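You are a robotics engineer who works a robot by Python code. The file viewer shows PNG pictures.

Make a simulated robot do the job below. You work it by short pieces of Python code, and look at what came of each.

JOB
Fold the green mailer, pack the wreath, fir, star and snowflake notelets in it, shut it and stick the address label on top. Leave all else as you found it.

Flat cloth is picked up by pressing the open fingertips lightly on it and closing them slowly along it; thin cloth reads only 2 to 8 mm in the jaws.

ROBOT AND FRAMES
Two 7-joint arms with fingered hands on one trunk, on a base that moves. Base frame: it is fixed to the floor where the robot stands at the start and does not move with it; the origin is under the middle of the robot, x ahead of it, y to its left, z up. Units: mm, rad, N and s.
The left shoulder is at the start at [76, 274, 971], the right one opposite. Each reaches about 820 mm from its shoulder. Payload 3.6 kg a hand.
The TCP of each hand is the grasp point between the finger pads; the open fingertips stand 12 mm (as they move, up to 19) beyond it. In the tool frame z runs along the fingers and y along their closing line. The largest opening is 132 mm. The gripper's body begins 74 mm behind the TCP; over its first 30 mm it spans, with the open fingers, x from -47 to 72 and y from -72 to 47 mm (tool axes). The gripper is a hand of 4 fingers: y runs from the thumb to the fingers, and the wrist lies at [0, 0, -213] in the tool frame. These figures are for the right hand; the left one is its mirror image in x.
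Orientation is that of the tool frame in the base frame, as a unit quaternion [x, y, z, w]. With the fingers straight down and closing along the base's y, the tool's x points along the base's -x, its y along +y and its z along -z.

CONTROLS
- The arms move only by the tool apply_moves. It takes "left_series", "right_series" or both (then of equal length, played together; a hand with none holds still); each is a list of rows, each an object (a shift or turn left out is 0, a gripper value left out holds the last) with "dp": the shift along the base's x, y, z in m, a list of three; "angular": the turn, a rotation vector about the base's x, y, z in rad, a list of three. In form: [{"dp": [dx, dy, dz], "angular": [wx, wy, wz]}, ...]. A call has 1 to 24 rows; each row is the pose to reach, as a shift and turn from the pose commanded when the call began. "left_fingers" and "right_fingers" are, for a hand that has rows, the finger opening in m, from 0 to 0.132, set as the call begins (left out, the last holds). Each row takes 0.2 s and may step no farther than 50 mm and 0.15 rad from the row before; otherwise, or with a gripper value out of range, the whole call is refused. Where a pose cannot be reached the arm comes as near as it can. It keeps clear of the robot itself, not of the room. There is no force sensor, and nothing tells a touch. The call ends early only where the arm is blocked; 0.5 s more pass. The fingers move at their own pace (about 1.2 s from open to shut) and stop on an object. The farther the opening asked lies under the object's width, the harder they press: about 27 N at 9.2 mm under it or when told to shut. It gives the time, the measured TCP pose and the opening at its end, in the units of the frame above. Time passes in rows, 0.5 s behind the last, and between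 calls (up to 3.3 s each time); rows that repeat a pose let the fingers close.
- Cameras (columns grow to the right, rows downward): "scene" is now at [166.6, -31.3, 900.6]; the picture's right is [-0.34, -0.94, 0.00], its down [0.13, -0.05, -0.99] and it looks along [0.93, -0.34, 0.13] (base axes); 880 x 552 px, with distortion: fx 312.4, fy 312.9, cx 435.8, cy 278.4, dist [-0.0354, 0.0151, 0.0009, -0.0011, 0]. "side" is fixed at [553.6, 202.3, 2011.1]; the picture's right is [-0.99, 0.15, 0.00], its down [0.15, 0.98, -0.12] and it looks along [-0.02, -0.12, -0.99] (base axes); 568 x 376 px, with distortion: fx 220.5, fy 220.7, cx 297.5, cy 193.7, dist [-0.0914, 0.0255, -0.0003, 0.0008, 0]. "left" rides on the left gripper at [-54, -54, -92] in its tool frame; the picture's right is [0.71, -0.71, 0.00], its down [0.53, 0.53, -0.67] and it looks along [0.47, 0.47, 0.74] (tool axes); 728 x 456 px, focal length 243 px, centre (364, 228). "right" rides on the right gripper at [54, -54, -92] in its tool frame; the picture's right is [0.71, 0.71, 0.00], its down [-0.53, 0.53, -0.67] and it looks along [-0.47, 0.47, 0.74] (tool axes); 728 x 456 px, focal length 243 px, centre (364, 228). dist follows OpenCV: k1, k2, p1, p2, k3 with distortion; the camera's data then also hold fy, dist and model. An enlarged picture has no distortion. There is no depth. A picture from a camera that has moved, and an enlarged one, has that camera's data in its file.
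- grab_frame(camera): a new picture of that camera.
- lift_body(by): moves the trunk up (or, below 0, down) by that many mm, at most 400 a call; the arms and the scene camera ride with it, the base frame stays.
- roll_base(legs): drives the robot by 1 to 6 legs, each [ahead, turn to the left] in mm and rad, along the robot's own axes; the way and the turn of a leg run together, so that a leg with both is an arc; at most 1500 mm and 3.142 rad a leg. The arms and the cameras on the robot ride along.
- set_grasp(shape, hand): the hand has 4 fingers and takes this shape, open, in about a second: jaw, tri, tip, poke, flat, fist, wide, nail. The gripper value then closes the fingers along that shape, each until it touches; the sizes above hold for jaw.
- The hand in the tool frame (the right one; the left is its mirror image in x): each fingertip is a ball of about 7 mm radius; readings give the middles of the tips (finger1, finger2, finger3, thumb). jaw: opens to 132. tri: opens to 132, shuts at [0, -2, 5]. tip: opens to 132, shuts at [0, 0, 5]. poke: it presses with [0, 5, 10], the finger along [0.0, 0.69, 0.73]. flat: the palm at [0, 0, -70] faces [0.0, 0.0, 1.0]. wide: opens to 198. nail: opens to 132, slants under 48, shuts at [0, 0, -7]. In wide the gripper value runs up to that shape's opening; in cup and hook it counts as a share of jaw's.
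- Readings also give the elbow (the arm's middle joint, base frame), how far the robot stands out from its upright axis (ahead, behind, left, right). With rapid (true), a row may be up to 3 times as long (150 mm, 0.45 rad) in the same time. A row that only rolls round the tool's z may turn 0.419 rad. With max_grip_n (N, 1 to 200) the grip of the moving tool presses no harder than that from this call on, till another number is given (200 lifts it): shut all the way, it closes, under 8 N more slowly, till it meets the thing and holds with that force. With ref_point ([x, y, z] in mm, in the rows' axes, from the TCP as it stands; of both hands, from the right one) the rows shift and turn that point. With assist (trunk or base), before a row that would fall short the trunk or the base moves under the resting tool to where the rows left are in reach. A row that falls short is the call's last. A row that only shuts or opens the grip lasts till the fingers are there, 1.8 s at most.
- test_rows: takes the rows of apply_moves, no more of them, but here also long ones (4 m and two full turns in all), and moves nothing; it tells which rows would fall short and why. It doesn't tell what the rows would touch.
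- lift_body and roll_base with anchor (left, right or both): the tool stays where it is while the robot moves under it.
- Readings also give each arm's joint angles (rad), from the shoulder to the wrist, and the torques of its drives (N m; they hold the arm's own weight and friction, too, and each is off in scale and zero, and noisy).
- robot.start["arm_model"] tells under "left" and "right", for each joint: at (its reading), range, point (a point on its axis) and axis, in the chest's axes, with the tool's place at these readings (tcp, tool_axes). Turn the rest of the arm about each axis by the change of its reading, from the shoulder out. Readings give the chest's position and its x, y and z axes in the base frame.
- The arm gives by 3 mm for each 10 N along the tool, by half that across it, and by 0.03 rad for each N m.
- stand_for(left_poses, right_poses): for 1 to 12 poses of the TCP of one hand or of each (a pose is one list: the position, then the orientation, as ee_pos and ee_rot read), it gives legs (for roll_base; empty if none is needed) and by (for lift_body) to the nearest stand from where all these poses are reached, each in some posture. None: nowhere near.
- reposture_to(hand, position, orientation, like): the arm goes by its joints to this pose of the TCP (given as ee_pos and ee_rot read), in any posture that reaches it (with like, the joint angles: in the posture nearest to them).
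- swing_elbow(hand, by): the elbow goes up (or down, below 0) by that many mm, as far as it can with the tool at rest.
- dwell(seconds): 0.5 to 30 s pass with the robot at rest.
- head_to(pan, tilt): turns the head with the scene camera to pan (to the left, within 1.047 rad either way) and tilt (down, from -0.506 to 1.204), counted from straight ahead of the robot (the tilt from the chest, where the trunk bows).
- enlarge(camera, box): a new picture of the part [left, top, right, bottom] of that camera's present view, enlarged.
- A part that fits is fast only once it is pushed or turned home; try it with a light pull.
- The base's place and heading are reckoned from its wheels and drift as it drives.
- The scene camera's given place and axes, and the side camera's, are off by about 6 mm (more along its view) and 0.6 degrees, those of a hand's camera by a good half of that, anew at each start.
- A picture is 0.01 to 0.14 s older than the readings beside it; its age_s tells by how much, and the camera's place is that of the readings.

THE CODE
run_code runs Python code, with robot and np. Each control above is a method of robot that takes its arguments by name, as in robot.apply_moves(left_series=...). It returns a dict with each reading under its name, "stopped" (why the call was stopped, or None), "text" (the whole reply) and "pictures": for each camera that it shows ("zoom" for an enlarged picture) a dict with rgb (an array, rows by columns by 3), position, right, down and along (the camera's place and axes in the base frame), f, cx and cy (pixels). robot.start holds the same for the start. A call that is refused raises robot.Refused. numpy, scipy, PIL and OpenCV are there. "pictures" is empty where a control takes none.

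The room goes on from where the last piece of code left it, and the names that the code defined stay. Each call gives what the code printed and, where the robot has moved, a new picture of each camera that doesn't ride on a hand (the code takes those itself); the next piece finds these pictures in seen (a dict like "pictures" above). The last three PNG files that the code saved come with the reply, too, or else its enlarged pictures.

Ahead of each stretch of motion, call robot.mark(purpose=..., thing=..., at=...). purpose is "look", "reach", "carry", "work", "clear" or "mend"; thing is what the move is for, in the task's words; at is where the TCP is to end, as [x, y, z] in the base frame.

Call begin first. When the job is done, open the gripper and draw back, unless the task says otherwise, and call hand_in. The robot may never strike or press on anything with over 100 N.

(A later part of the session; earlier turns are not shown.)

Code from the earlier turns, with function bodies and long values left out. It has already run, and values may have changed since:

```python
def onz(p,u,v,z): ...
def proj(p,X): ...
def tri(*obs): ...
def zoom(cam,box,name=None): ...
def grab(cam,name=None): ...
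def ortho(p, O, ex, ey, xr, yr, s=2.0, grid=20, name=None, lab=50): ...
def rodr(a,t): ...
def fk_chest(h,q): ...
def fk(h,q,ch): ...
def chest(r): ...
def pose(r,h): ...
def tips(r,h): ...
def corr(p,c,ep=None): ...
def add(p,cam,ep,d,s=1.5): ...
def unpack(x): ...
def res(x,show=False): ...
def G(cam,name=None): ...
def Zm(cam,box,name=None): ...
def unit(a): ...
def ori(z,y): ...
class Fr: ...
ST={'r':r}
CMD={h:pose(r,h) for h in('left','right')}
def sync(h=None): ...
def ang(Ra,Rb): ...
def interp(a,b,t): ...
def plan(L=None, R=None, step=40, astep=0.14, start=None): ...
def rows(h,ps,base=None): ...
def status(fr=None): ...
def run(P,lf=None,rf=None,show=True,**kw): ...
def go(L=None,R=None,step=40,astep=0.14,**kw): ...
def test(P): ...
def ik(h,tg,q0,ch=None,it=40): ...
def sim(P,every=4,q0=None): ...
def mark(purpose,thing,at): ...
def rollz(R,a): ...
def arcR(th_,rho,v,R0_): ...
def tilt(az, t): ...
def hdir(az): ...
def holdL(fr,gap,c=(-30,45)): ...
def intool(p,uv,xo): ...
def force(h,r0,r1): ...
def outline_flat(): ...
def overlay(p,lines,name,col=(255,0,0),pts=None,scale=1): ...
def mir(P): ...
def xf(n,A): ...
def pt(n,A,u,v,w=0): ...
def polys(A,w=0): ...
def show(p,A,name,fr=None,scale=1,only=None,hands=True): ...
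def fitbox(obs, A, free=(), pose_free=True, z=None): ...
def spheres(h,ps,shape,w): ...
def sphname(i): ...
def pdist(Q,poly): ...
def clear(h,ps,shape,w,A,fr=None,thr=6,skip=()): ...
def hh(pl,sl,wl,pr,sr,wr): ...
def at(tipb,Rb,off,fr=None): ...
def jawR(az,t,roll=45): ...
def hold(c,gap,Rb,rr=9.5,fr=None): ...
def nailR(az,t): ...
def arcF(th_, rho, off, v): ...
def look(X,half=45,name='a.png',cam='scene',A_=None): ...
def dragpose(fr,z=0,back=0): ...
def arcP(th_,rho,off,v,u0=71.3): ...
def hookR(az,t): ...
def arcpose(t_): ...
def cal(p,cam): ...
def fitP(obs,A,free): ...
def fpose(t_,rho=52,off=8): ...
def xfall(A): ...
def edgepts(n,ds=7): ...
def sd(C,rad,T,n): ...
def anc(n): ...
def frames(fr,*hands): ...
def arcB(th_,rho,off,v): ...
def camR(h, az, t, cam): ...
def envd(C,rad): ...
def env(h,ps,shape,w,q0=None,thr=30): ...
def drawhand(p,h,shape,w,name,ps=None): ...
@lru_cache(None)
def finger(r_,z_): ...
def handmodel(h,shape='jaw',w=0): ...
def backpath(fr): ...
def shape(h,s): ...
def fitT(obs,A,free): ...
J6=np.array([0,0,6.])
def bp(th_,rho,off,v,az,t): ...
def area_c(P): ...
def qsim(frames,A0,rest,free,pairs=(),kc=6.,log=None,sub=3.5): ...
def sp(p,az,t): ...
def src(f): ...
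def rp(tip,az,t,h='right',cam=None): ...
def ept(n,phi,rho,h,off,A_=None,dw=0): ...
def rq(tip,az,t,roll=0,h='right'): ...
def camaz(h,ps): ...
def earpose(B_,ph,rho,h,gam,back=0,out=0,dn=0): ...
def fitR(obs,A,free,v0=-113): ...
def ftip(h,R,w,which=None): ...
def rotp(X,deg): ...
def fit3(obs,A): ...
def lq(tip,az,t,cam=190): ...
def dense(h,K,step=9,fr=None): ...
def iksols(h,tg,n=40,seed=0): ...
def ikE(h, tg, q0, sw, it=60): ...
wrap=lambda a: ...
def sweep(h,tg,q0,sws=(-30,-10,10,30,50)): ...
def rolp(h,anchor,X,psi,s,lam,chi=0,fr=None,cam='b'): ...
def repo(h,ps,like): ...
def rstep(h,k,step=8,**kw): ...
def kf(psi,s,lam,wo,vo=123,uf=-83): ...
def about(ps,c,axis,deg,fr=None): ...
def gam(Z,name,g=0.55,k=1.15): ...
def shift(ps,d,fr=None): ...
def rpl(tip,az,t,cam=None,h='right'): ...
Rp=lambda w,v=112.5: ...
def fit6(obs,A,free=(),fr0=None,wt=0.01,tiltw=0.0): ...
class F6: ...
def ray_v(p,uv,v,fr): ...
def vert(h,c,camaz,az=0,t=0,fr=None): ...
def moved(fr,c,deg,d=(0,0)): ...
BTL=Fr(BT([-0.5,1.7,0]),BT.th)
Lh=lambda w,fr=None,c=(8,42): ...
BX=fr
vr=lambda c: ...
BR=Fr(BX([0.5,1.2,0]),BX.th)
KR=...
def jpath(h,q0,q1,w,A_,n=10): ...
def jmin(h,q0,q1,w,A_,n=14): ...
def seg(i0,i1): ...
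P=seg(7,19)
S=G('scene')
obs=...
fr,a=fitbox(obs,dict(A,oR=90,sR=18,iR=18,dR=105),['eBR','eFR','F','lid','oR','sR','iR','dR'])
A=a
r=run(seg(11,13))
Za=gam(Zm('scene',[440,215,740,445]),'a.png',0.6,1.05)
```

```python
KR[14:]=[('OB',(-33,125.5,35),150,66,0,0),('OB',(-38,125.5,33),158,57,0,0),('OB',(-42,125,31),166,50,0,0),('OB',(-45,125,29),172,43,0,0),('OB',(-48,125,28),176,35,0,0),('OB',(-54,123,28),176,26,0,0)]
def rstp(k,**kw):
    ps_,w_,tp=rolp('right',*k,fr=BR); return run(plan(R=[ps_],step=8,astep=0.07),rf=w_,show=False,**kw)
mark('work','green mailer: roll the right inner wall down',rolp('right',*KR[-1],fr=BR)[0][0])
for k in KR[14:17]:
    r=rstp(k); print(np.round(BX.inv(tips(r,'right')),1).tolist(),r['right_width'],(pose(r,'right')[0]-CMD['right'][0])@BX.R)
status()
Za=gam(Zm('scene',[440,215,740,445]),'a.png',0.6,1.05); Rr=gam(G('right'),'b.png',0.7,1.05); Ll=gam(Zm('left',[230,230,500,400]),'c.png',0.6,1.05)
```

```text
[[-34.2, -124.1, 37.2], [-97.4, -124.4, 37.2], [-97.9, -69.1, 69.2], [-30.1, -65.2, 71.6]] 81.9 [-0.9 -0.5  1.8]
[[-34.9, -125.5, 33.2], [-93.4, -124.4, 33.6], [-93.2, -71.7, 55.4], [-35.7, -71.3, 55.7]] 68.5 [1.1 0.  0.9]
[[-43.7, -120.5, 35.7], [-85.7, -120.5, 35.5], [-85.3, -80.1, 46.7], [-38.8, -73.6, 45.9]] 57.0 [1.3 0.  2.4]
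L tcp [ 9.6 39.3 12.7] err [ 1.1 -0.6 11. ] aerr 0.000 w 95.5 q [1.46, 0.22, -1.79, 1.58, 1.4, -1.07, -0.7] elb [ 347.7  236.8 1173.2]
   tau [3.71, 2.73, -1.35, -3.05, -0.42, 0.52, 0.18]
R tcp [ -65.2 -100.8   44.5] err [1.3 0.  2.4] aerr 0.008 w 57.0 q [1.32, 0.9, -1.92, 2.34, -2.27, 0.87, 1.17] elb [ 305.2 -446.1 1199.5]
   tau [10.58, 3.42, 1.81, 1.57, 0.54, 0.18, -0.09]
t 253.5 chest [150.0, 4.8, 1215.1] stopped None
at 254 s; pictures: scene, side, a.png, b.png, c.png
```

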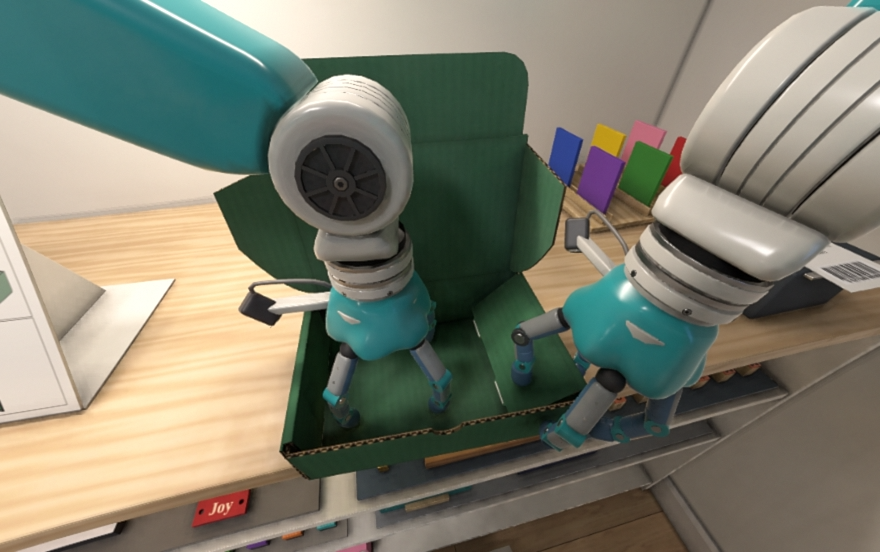

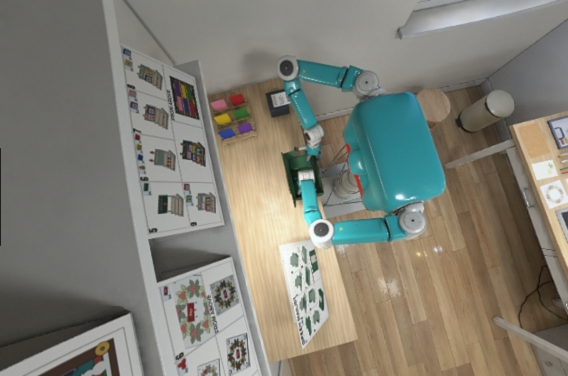

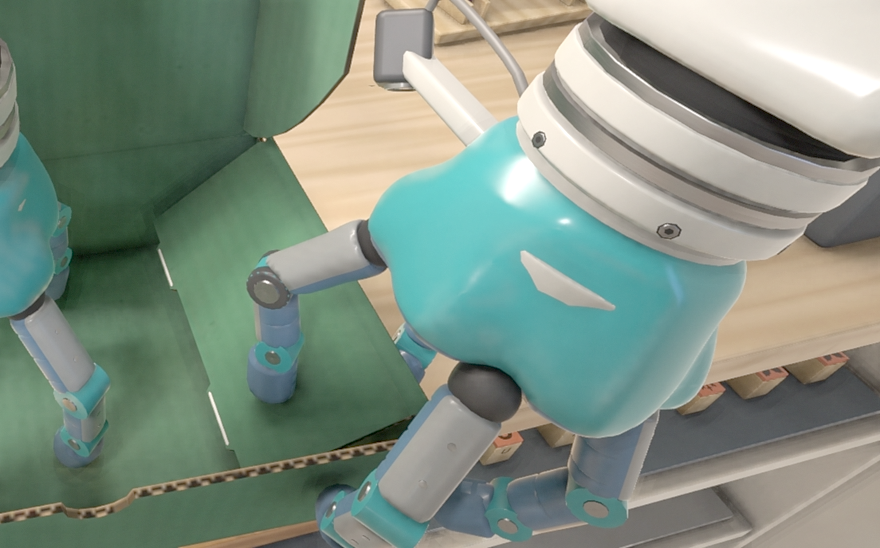

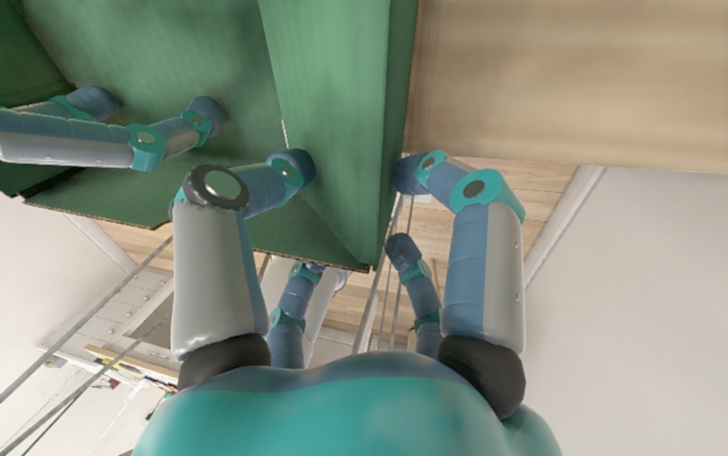

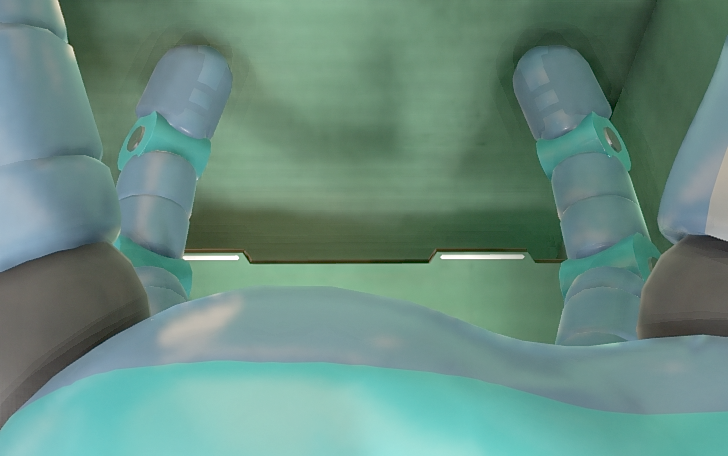

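```python
for k in KR[17:19]:
    r=rstp(k); print(np.round(BX.inv(tips(r,'right')),1).tolist(),r['right_width'],(pose(r,'right')[0]-CMD['right'][0])@BX.R)
Rpin=rolp('right','OB',(-49,128,28),176,35,0,0,fr=BR)[0]
r=run(plan(R=[Rpin,Rpin],step=8),rf=20)
print(np.round(BX.inv(tips(r,'right')),1).tolist())
Za=gam(Zm('scene',[440,215,740,445]),'a.png',0.6,1.05); Rr=gam(G('right'),'b.png',0.7,1.05); Ll=gam(Zm('left',[290,290,440,384]),'c.png',0.6,1.05)
```

```text
[[-48.7, -118.4, 32.1], [-80.6, -116.6, 33.3], [-82.2, -85.7, 37.9], [-43.1, -80.2, 37.0]] 46.1 [0.4 1.1 1.4]
[[-53.4, -118.6, 32.5], [-76.5, -116.0, 33.1], [-77.2, -95.9, 34.0], [-48.8, -89.3, 31.9]] 37.8 [-1.1  0.6  0.6]
L tcp [ 9.8 39.1 12.9] err [ 1.2 -0.8 11.2] aerr 0.002 w 95.5 q [1.46, 0.22, -1.79, 1.58, 1.4, -1.07, -0.7] elb [ 348.5  238.6 1172.9]
   tau [4.27, 2.24, -2.07, -2.78, -0.24, 0.31, 0.2]
R tcp [ -67.2 -108.6   35.9] err [-1.2  1.1  1.5] aerr 0.007 w 37.1 q [1.37, 0.79, -1.93, 2.3, -2.17, 1.02, 1.19] elb [ 323.8 -415.  1200.1]
   tau [13.31, 6.14, 1.94, -0.68, -0.34, 1.01, -0.02]
t 256.3 chest [149.7, 5.8, 1213.1] stopped None
[[-55.7, -120.6, 32.7], [-75.3, -117.9, 35.9], [-76.6, -100.0, 35.8], [-50.2, -90.4, 32.4]]
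at 256 s; pictures: scene, side, a.png, b.png, c.png
```

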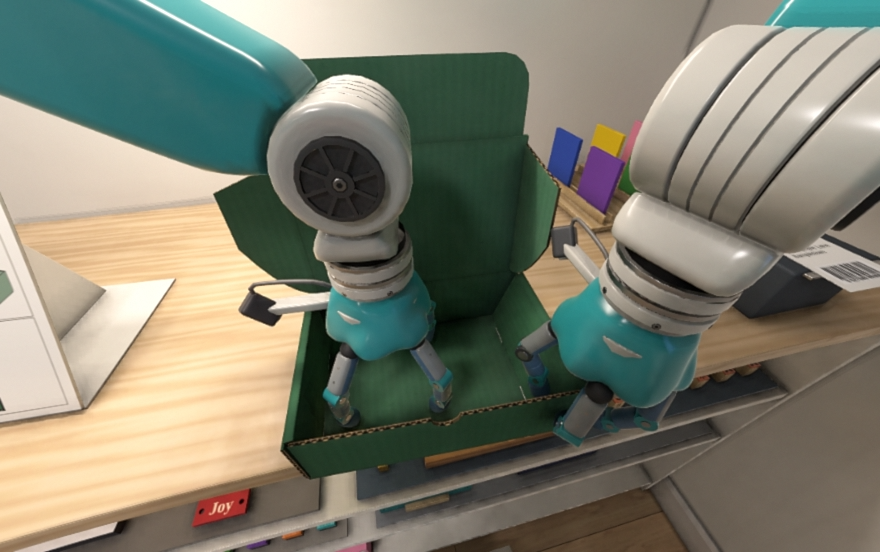

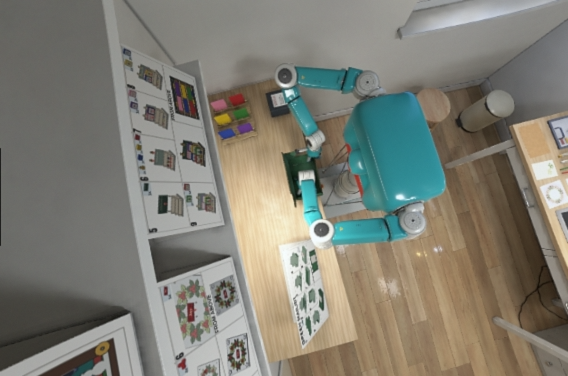

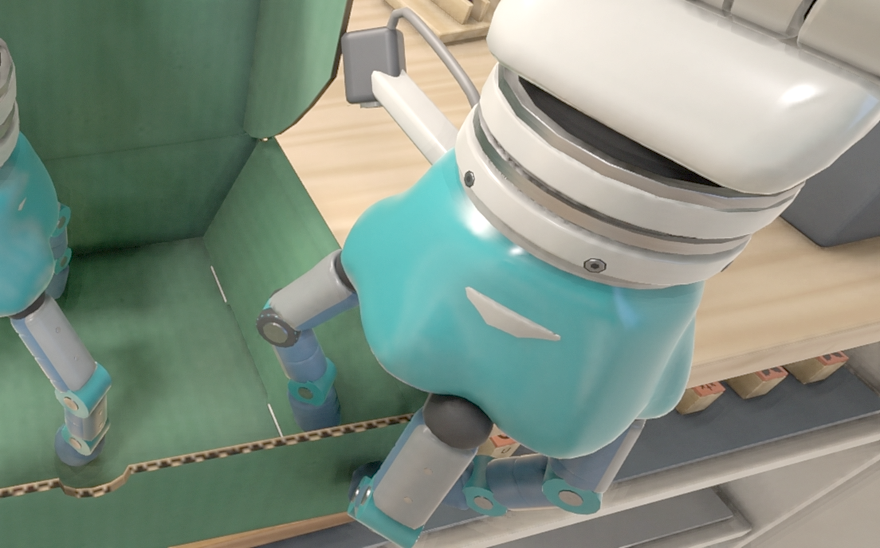

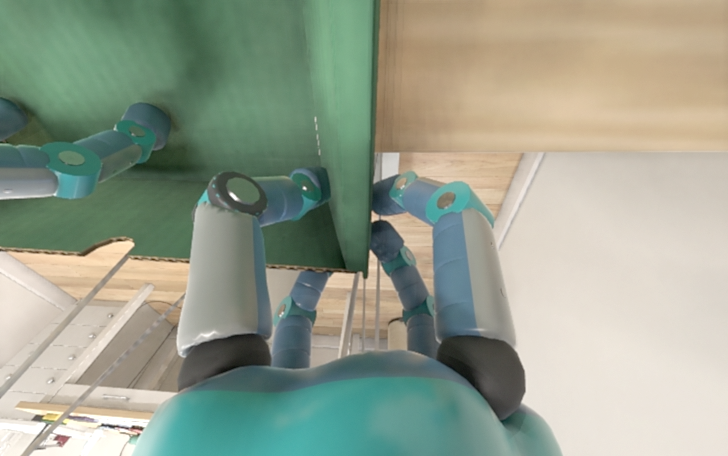

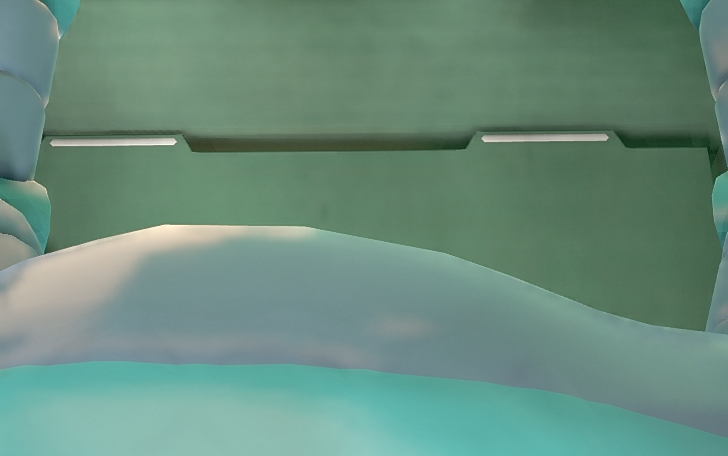

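```python
Zs=gam(Zm('scene',[485,262,565,352]),'a.png',0.55,1.1); Zr=gam(Zm('right',[300,200,420,290]),'b.png',0.6,1.05); Zt=gam(Zm('right',[260,0,420,140]),'c.png',0.6,1.05)
print('tab tips on base:',[np.round(BX.inv(onz(Ll,*uv,802.8)),1).tolist() for uv in[(183,134),(478,131),(614,129)]])
print('scene',[np.round(BX.inv(onz(Za,*uv,802.8)),1).tolist() for uv in[(211,266),(226,304),(267,403)]])
print(force('right',dict(ST['r'],**{'right_joint torques':[10.58,3.42,1.81,1.57,0.54,0.18,-0.09]}),ST['r']))
```

```text
tab tips on base: [[-23.7, -83.8, 0.0], [28.3, -83.5, 0.0], [52.1, -83.2, 0.0]]
scene [[51.7, -86.3, 0.0], [28.2, -86.0, 0.0], [-23.9, -86.0, 0.0]]
[-6.2  2.8 -2.3]
at 256 s; pictures: a.png, b.png, c.png
```

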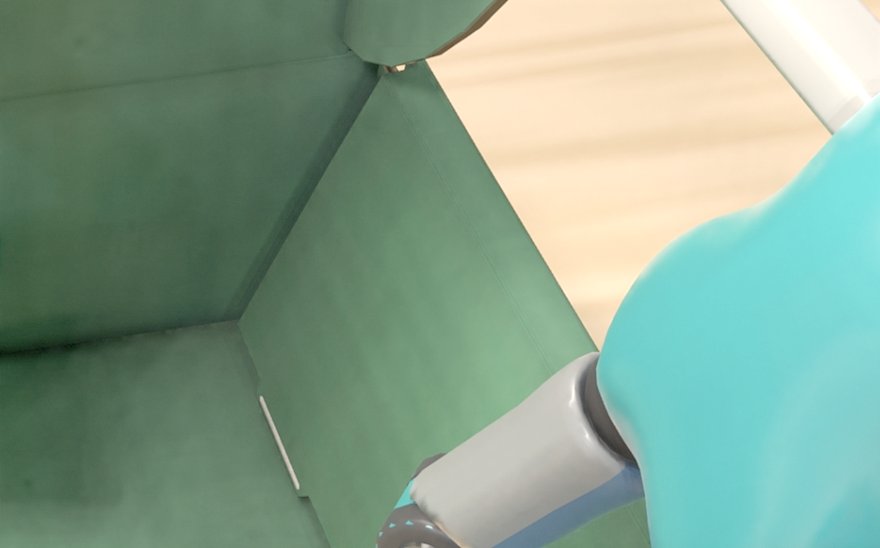

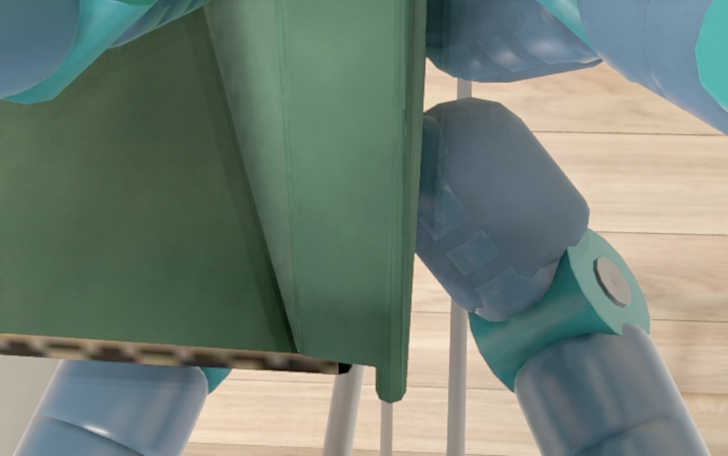

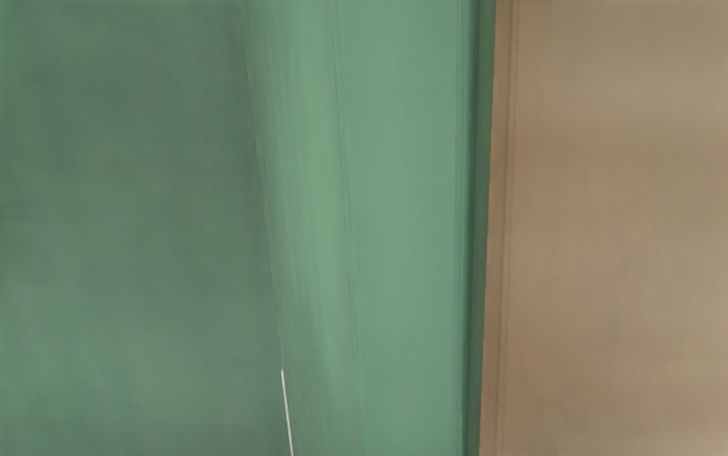

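```python
Rro=about(CMD['right'],[-66,-114,33],[1,0,0],11,fr=BX)
print(BX.R.T@Rro[1][:,2])
mark('work','green mailer: press the right inner wall out against the ears',Rro[0])
r=go(R=[Rro],step=10,astep=0.05,rf=14)
print(np.round(BX.inv(tips(r,'right')),1).tolist())
Za=gam(Zm('scene',[440,215,740,445]),'a.png',0.6,1.05); Rr=gam(G('right'),'b.png',0.7,1.05); Ll=gam(Zm('left',[290,290,440,384]),'c.png',0.6,1.05)
```

```text
[-0.   0.3 -1. ]
L tcp [10.2 39.  12.6] err [ 1.6 -1.  10.9] aerr 0.007 w 95.2 q [1.46, 0.22, -1.78, 1.59, 1.41, -1.07, -0.7] elb [ 351.6  239.6 1169.8]
   tau [4.33, 2.11, -1.89, -2.44, -0.16, 0.15, 0.2]
R tcp [ -70.  -112.    33.2] err [-4.  -1.9 -2. ] aerr 0.016 w 36.4 q [1.31, 0.93, -1.94, 2.35, -2.28, 0.84, 1.14] elb [ 303.1 -454.6 1196.2]
   tau [15.17, 5.23, 6.06, -0.17, -0.96, 0.03, 0.04]
t 257.6 chest [150.5, 4.8, 1211.2] stopped None
[[-59.1, -121.8, 29.5], [-77.6, -119.2, 32.6], [-77.1, -104.8, 34.4], [-53.0, -93.4, 32.9]]
at 258 s; pictures: scene, side, a.png, b.png, c.png
```

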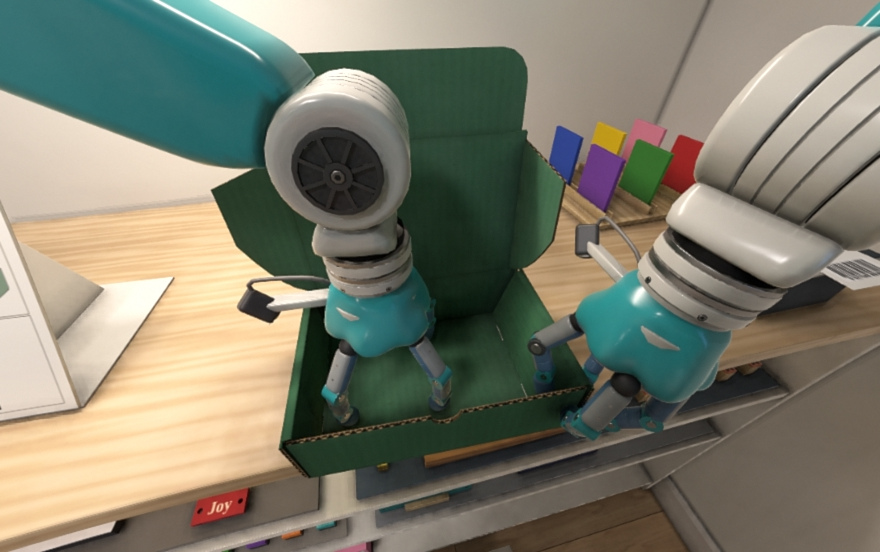

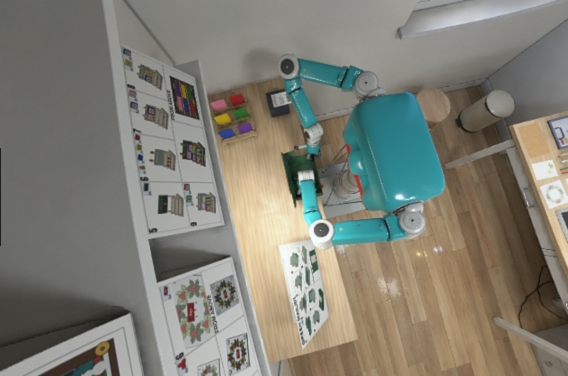

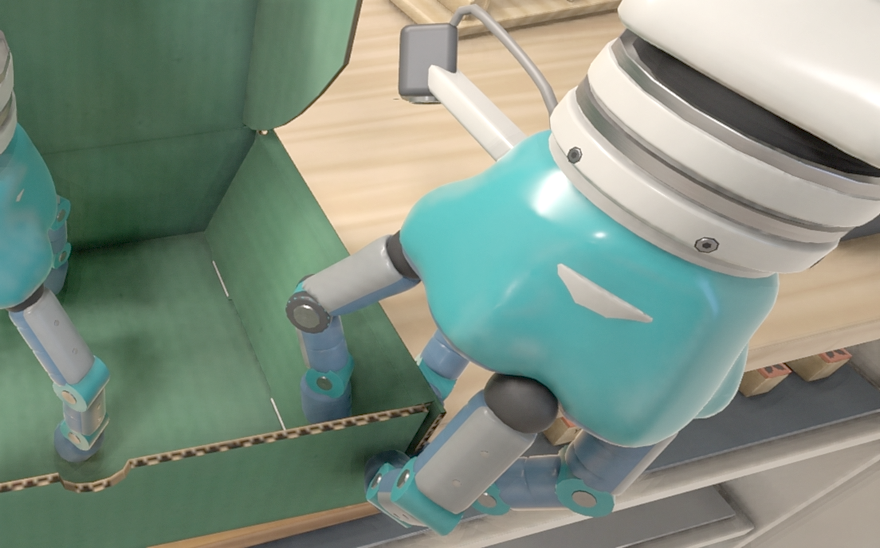

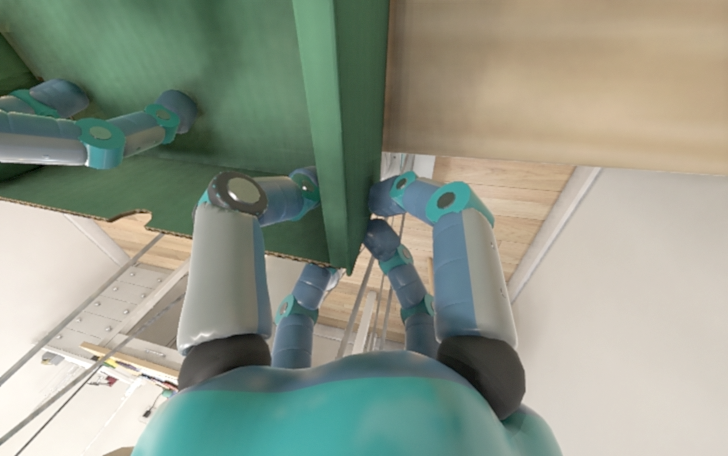

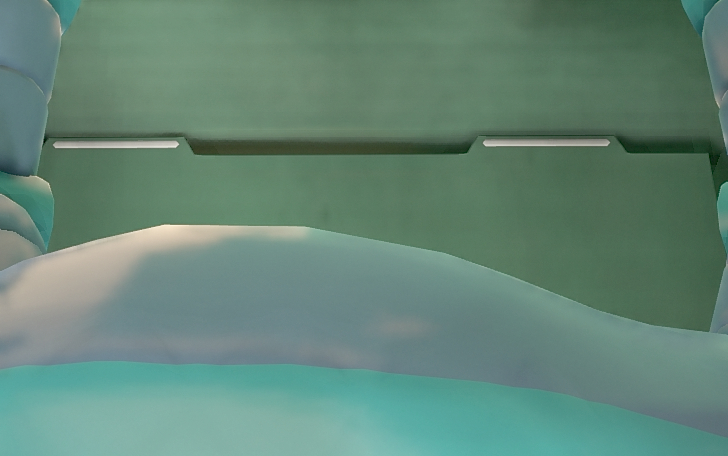

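```python
Rup=shift(about(CMD['right'],[-60,-121,30],[1,0,0],3,fr=BX),[0,-1,6])
Lh2=shift(CMD['left'],[0,0,-6])
r=go(L=[Lh2,Lh2],R=[CMD['right'],Rup],step=[6,3],rf=10)
print(np.round(BX.inv(tips(r,'right')),1).tolist()); print(np.round(BX.inv(tips(r,'left')),1).tolist())
Za=gam(Zm('scene',[440,215,740,445]),'a.png',0.6,1.05); Ll=gam(Zm('left',[290,290,440,384]),'c.png',0.6,1.05)
```

```text
L tcp [11.6 38.7 11.7] err [ 3.  -1.3 16. ] aerr 0.012 w 95.0 q [1.46, 0.22, -1.78, 1.58, 1.4, -1.07, -0.69] elb [ 349.7  239.8 1172.1]
   tau [0.77, 0.7, -5.29, -2.55, -0.45, 0.41, -0.06]
R tcp [ -67.8 -111.5   37.1] err [-1.8 -0.2 -4.7] aerr 0.021 w 34.9 q [1.3, 0.98, -1.94, 2.35, -2.3, 0.78, 1.12] elb [ 293.5 -468.  1198.1]
   tau [17.91, 5.16, 9.41, 1.91, -0.75, -0.52, 0.04]
t 258.9 chest [150.5, 4.7, 1211.2] stopped None
[[-56.3, -121.7, 32.0], [-73.0, -117.2, 36.9], [-73.9, -107.0, 39.9], [-51.0, -94.1, 38.8]]
[[-27.7, 77.9, 6.5], [-27.8, 0.1, 7.3], [49.7, 0.0, 7.6], [49.9, 76.0, 6.4]]
at 259 s; pictures: scene, side, a.png, c.png
```

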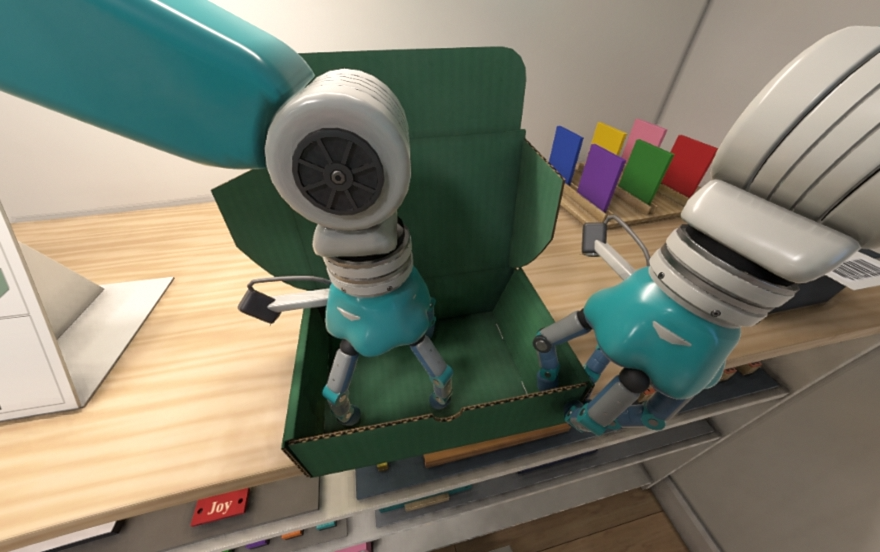

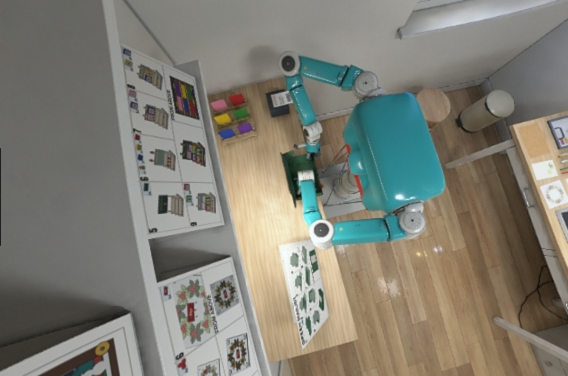

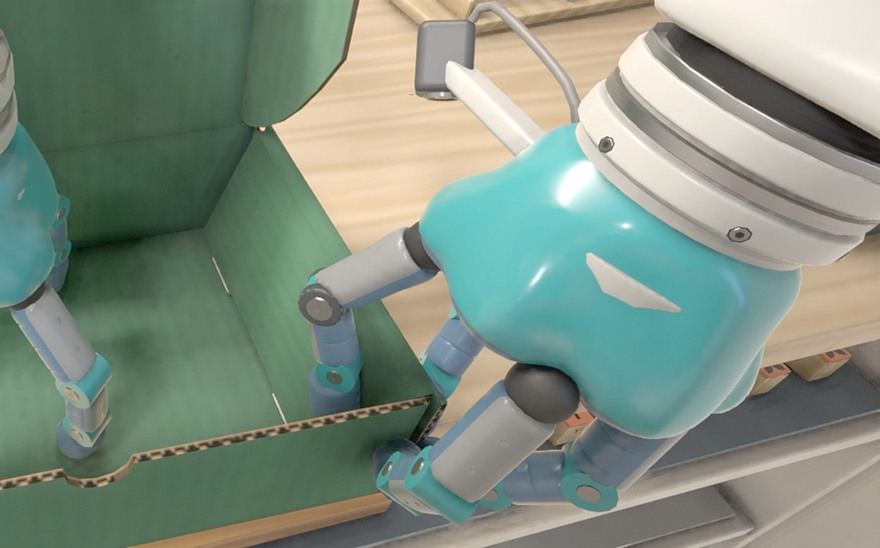

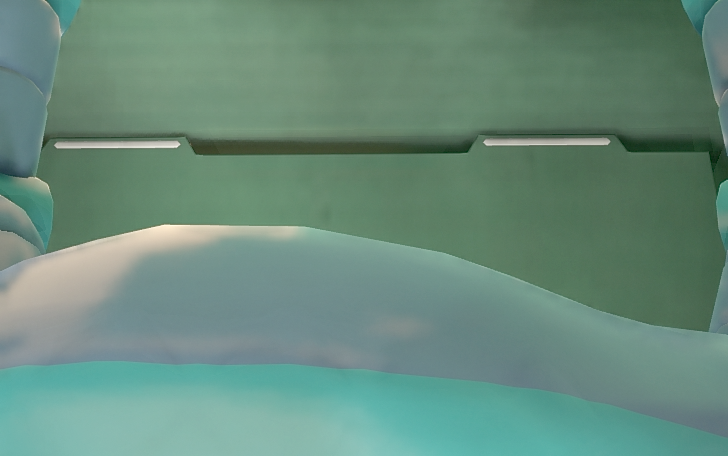

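```python
lp=lambda tip,t,az=93: at(tip,camR('left',az,t,hdir(90)),J6,BX)
Rn=shift(about(Rpin,[-66,-114,33],[1,0,0],4,fr=BX),[0,-1,2])
LW=[Lh(8,fr=BTL),Lh(17,fr=BTL,c=(9,34)),lp([13,-28,18],10),lp([15,-55,15],28),lp([15,-70,13.5],33)]
RW=[Rn]
P=plan(L=LW,R=RW,step=[9,12,22,15,10],astep=0.1); A.update(oR=90,sR=103,iR=58.5,F=91,eBR=90,eFR=90,dR=66)
for i,(a_,b_) in enumerate(zip(P['left'],P['right'])):
    wv=max(0,95-(i+1)*18); print(i,np.round(BX.inv(a_[0])),wv,hh(a_,'jaw',wv,b_,'jaw',30),clear('left',a_,'jaw',wv,A))
print(hh(lp([15,-95,16],33),'jaw',0,Rn,'jaw',14)); sim(P,3); test(P)
```

```text
0 [ 9. 40.  4.] 77 f25-th8 74 ['base:f111 -8', 'table:f111 -5']
1 [ 9. 40. 13.] 59 f25-th6 72 ['base:f111 1', 'table:f111 4']
2 [ 9. 36. 18.] 41 f24-th5 71 ['base:f111 5']
3 [ 9. 32. 22.] 23 f24-th5 71 []
4 [11. 12. 23.] 5 f23-th5 59 []
5 [12. -7. 23.] 0 f23-th5 44 []
6 [ 13. -27.  24.] 0 f24-th5 29 []
7 [ 13. -33.  23.] 0 f24-th5 27 []
8 [ 14. -40.  22.] 0 f24-th5 25 []
9 [ 14. -46.  21.] 0 f24-th5 23 []
10 [ 15. -52.  20.] 0 f24-th5 21 ['base:f111 6']
11 [ 15. -59.  19.] 0 f24-th5 17 ['base:f111 5']
12 [ 15. -67.  19.] 0 f24-th5 14 ['base:f111 4']
f23-th5 9
l 0 tcp [341.1 -13.  807.2] e 0.1 [1.44, 0.21, -1.8, 1.57, 1.39, -1.06, -0.7] elb [ 346.3  237.4 1165.2] wr [ 341.   -13.  1020.2]
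l 3 tcp [341.7 -21.  825. ] e 0.1 [1.47, 0.21, -1.77, 1.58, 1.42, -1.09, -0.7] elb [ 347.8  233.4 1175.6] wr [ 341.7  -21.1 1037.9]
l 6 tcp [343.2 -80.  826.7] e 0.0 [1.43, 0.15, -1.71, 1.5, 1.37, -0.97, -0.7] elb [ 342.1  218.7 1159.7] wr [ 342.5  -43.2 1036.4]
l 9 tcp [343.9 -99.  824. ] e 0.0 [1.34, 0.22, -1.69, 1.56, 1.24, -0.76, -0.68] elb [ 341.   249.4 1138.8] wr [ 342.4  -14.2 1019.3]
l 12 tcp [ 343.7 -119.8  821.3] e 0.0 [1.27, 0.24, -1.67, 1.55, 1.14, -0.62, -0.7] elb [ 334.6  260.8 1116.8] wr [ 341.7   -4.  1000. ]
r 0 tcp [ 261.3 -161.3  842. ] e 0.0 [1.33, 0.92, -1.93, 2.34, -2.25, 0.86, 1.15] elb [ 302.8 -452.6 1200.3] wr [ 259.6 -209.2 1049.5]
r 3 tcp [ 261.3 -161.1  839.5] e 0.0 [1.36, 0.85, -1.93, 2.32, -2.2, 0.95, 1.18] elb [ 315.3 -432.2 1200.2] wr [ 260.3 -190.7 1050.3]
r 6 tcp [ 261.3 -161.1  839.5] e 0.0 [1.36, 0.85, -1.93, 2.32, -2.2, 0.95, 1.18] elb [ 315.3 -432.2 1200.2] wr [ 260.3 -190.7 1050.3]
r 9 tcp [ 261.3 -161.1  839.5] e 0.0 [1.36, 0.85, -1.93, 2.32, -2.2, 0.95, 1.18] elb [ 315.3 -432.2 1200.2] wr [ 260.3 -190.7 1050.3]
r 12 tcp [ 261.3 -161.1  839.5] e 0.0 [1.36, 0.85, -1.93, 2.32, -2.2, 0.95, 1.18] elb [ 315.3 -432.2 1200.2] wr [ 260.3 -190.7 1050.3]
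every row is in reach
left fingertips at the last pose, as now bent (base frame): [[461.0, -52.0, 795.0], [463.0, -117.0, 837.0], [540.0, -112.0, 839.0], [537.0, -48.0, 798.0]]
right fingertips at the last pose, as now bent (base frame): [[435.0, -139.0, 836.0], [418.0, -135.0, 840.0], [417.0, -124.0, 841.0], [439.0, -110.0, 839.0]]
at 259 s; pictures: scene, side
```

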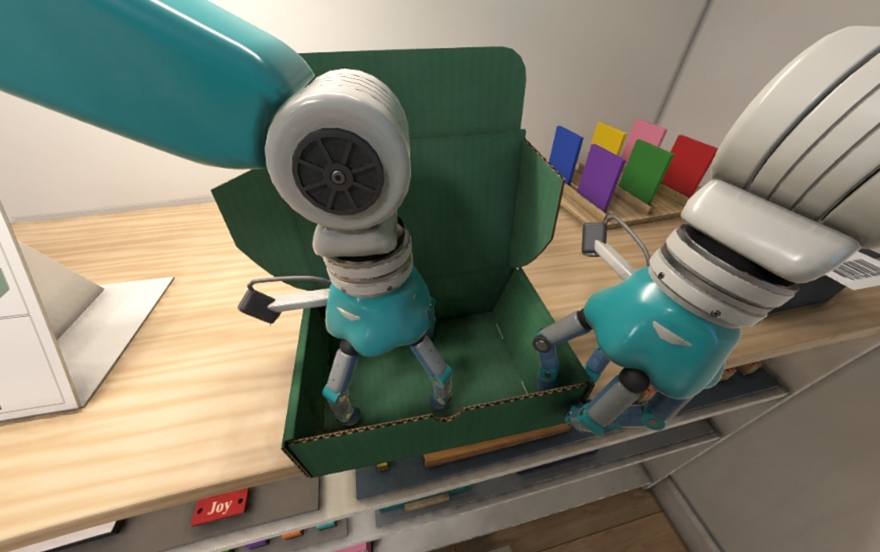

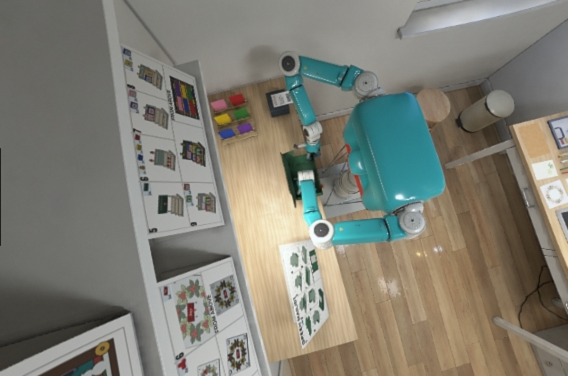

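```python
mark('reach','green mailer: foot of the right inner wall',lp([20,-68,14],33)[0])
r=go(L=[Lh(6,fr=BTL),Lh(17,fr=BTL,c=(9,38))],R=[Rn],step=[8,12],astep=0.1,show=False)
r=go(L=[lp([14,-28,19],10),lp([19,-55,16],28),lp([20,-68,14.5],33)],step=[20,15,10],astep=0.11,lf=0)
r_freeL=r; r_R0=r
print(np.round(BX.inv(tips(r,'right')),1).tolist()); print(np.round(BX.inv(tips(r,'left')),1).tolist())
Za=gam(Zm('scene',[400,215,700,445]),'a.png',0.6,1.05); Ll=gam(G('left'),'c.png',0.6,1.05); Rr=gam(G('right'),'b.png',0.7,1.05)
```

```text
L tcp [ 22.4 -63.1  21.7] err [2.5 1.6 2.2] aerr 0.008 w 38.2 q [1.27, 0.25, -1.66, 1.56, 1.14, -0.63, -0.7] elb [ 338.7  262.  1120.7]
   tau [8.67, 1.96, 3.07, -1.02, 0.03, 0.37, 0.26]
R tcp [ -65.7 -110.9   37.2] err [ 0.3 -0.1  0.5] aerr 0.004 w 35.2 q [1.36, 0.85, -1.94, 2.33, -2.21, 0.96, 1.2] elb [ 318.7 -434.4 1200.7]
   tau [12.89, 2.61, 3.74, 1.35, 0.27, -0.05, -0.06]
t 263.1 chest [151.8, 5.2, 1211.2] stopped None
[[-54.3, -121.7, 33.5], [-71.3, -116.2, 38.9], [-70.5, -106.0, 39.9], [-50.1, -95.2, 37.6]]
[[6.0, -51.9, 8.0], [4.0, -80.8, 27.0], [39.0, -80.2, 27.2], [41.2, -50.4, 8.4]]
at 264 s; pictures: scene, side, a.png, c.png, b.png
```

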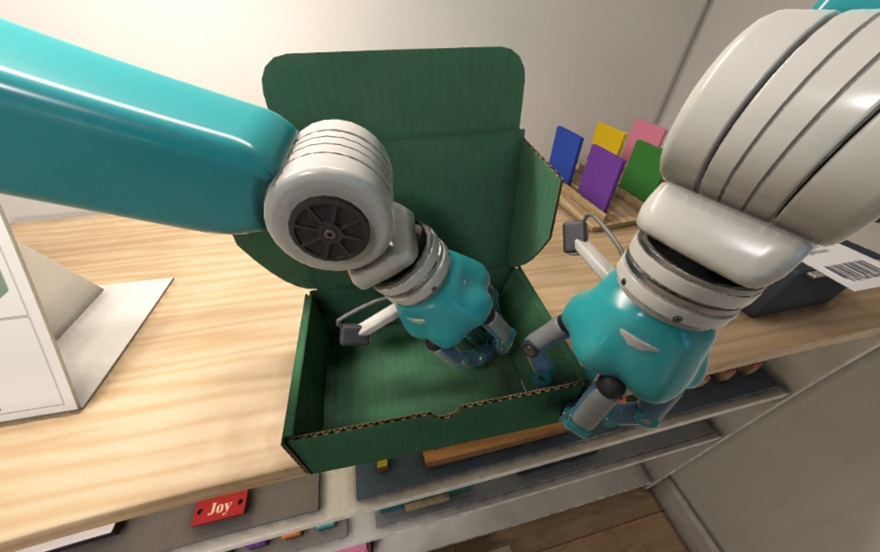

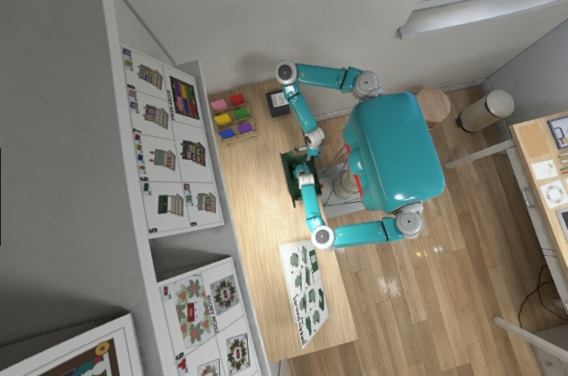

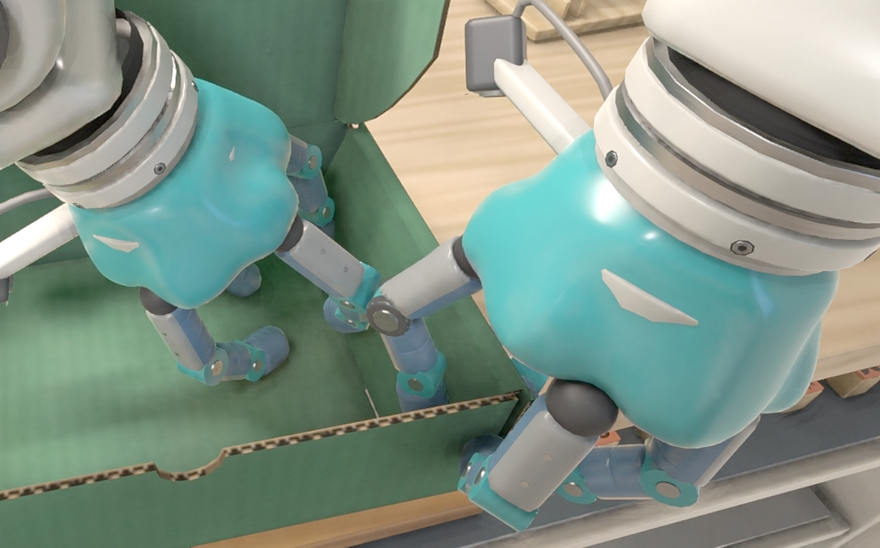

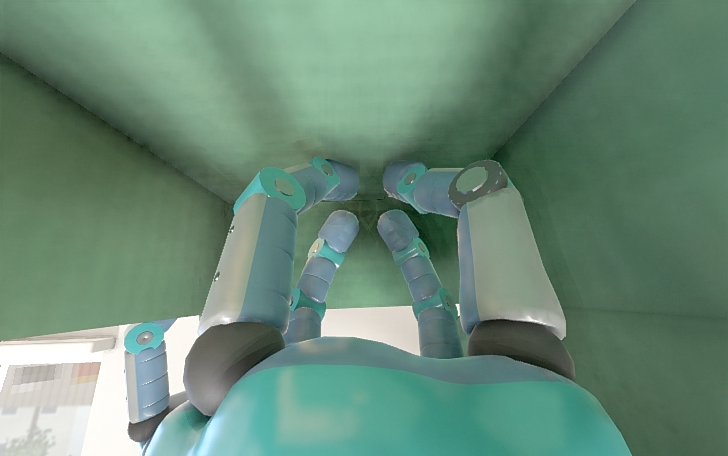

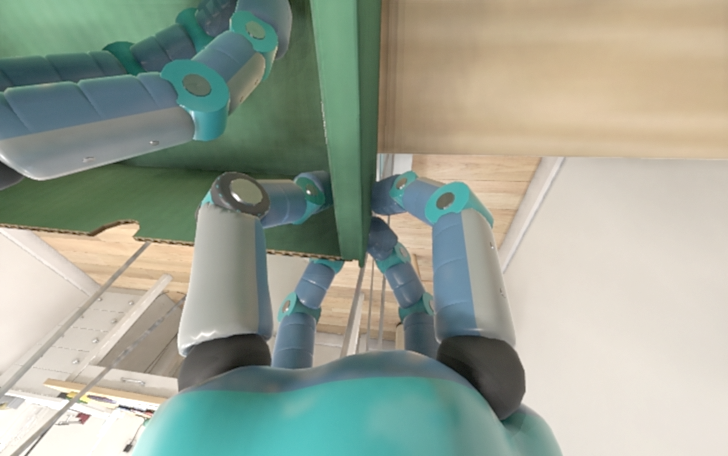

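```python
r=go(L=[lp([20,-70,18],33),lp([20,-72,17],33),lp([20,-73,16],33)],lf=0)
r_freeL=r
print(np.round(BX.inv(tips(r,'left')),1).tolist())
Za=gam(Zm('scene',[400,215,700,445]),'a.png',0.6,1.05); Ll=gam(Zm('left',[200,130,530,340]),'c.png',0.6,1.05)
```

```text
L tcp [ 19.6 -68.9  20.4] err [-0.2  0.8 -0.6] aerr 0.003 w 0.0 q [1.27, 0.23, -1.66, 1.54, 1.15, -0.63, -0.7] elb [ 335.7  258.2 1117.5]
   tau [10.92, 2.94, 4.59, -1.17, -0.08, 0.3, 0.17]
R tcp [ -65.8 -111.    37.1] err [ 0.2 -0.2  0.4] aerr 0.004 w 35.3 q [1.36, 0.85, -1.94, 2.33, -2.21, 0.96, 1.2] elb [ 318.7 -434.4 1200.7]
   tau [12.8, 3.13, 4.0, 1.09, 0.03, -0.03, -0.1]
t 265.2 chest [151.8, 5.0, 1211.2] stopped None
[[16.2, -69.5, 13.8], [15.6, -75.1, 17.9], [23.0, -75.0, 17.2], [24.0, -68.7, 14.6]]
at 265 s; pictures: scene, side, a.png, c.png
```

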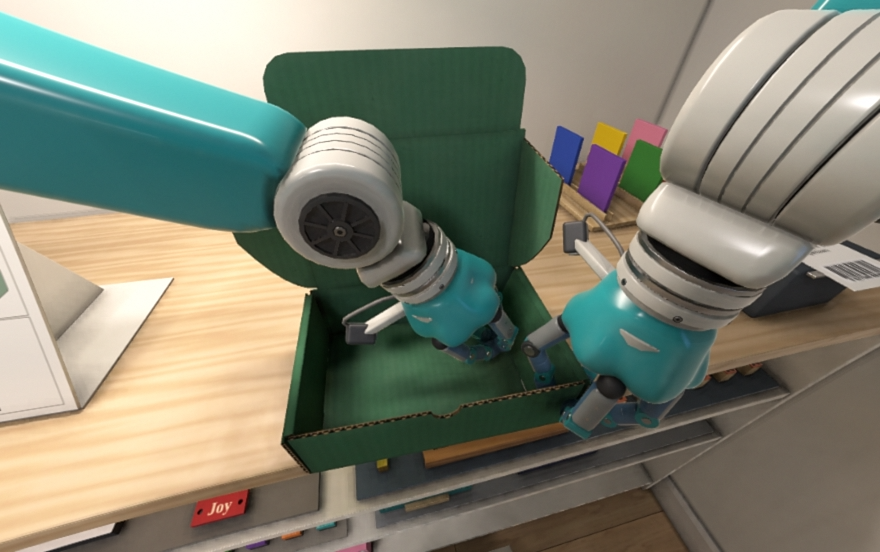

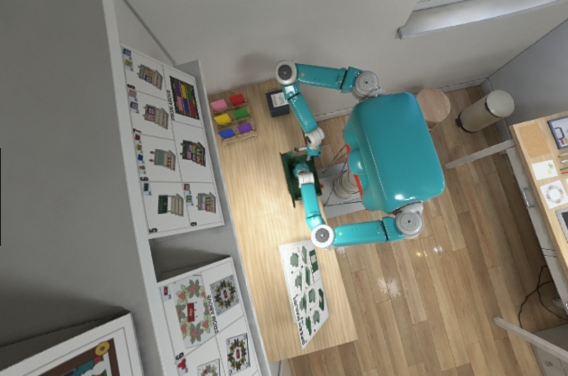

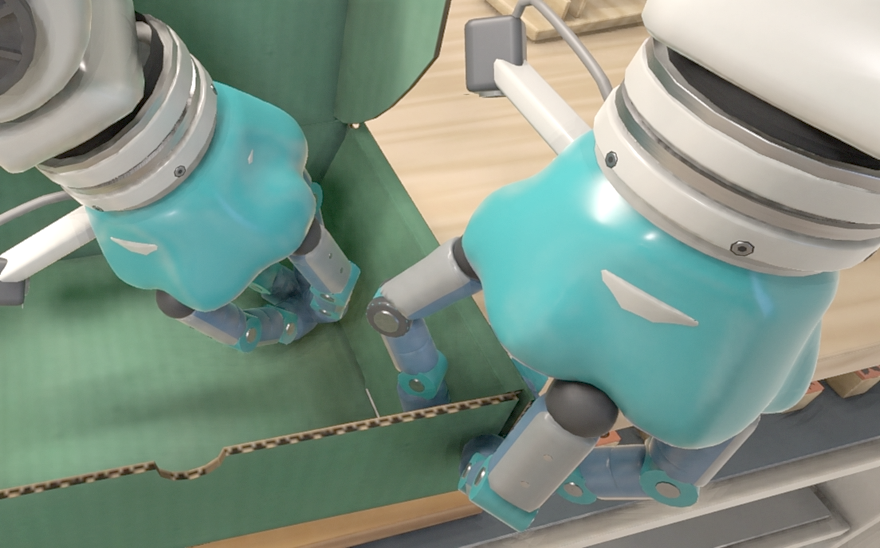

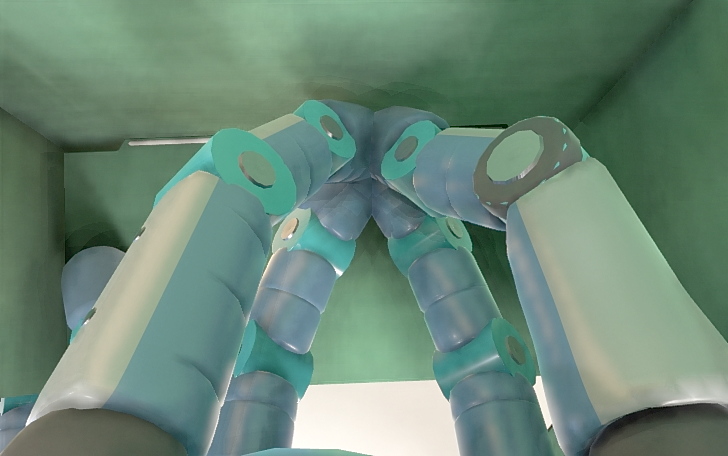

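```python
S=G('scene'); Zd=gam(Zm('scene',[270,275,430,485]),'a.png',0.6,1.05); Ze=gam(Zm('scene',[490,250,610,410]),'b.png',0.6,1.05); Zt=gam(Zm('right',[290,60,400,280]),'c.png',0.6,1.05)
```

```text
at 265 s; pictures: a.png, b.png, c.png
```

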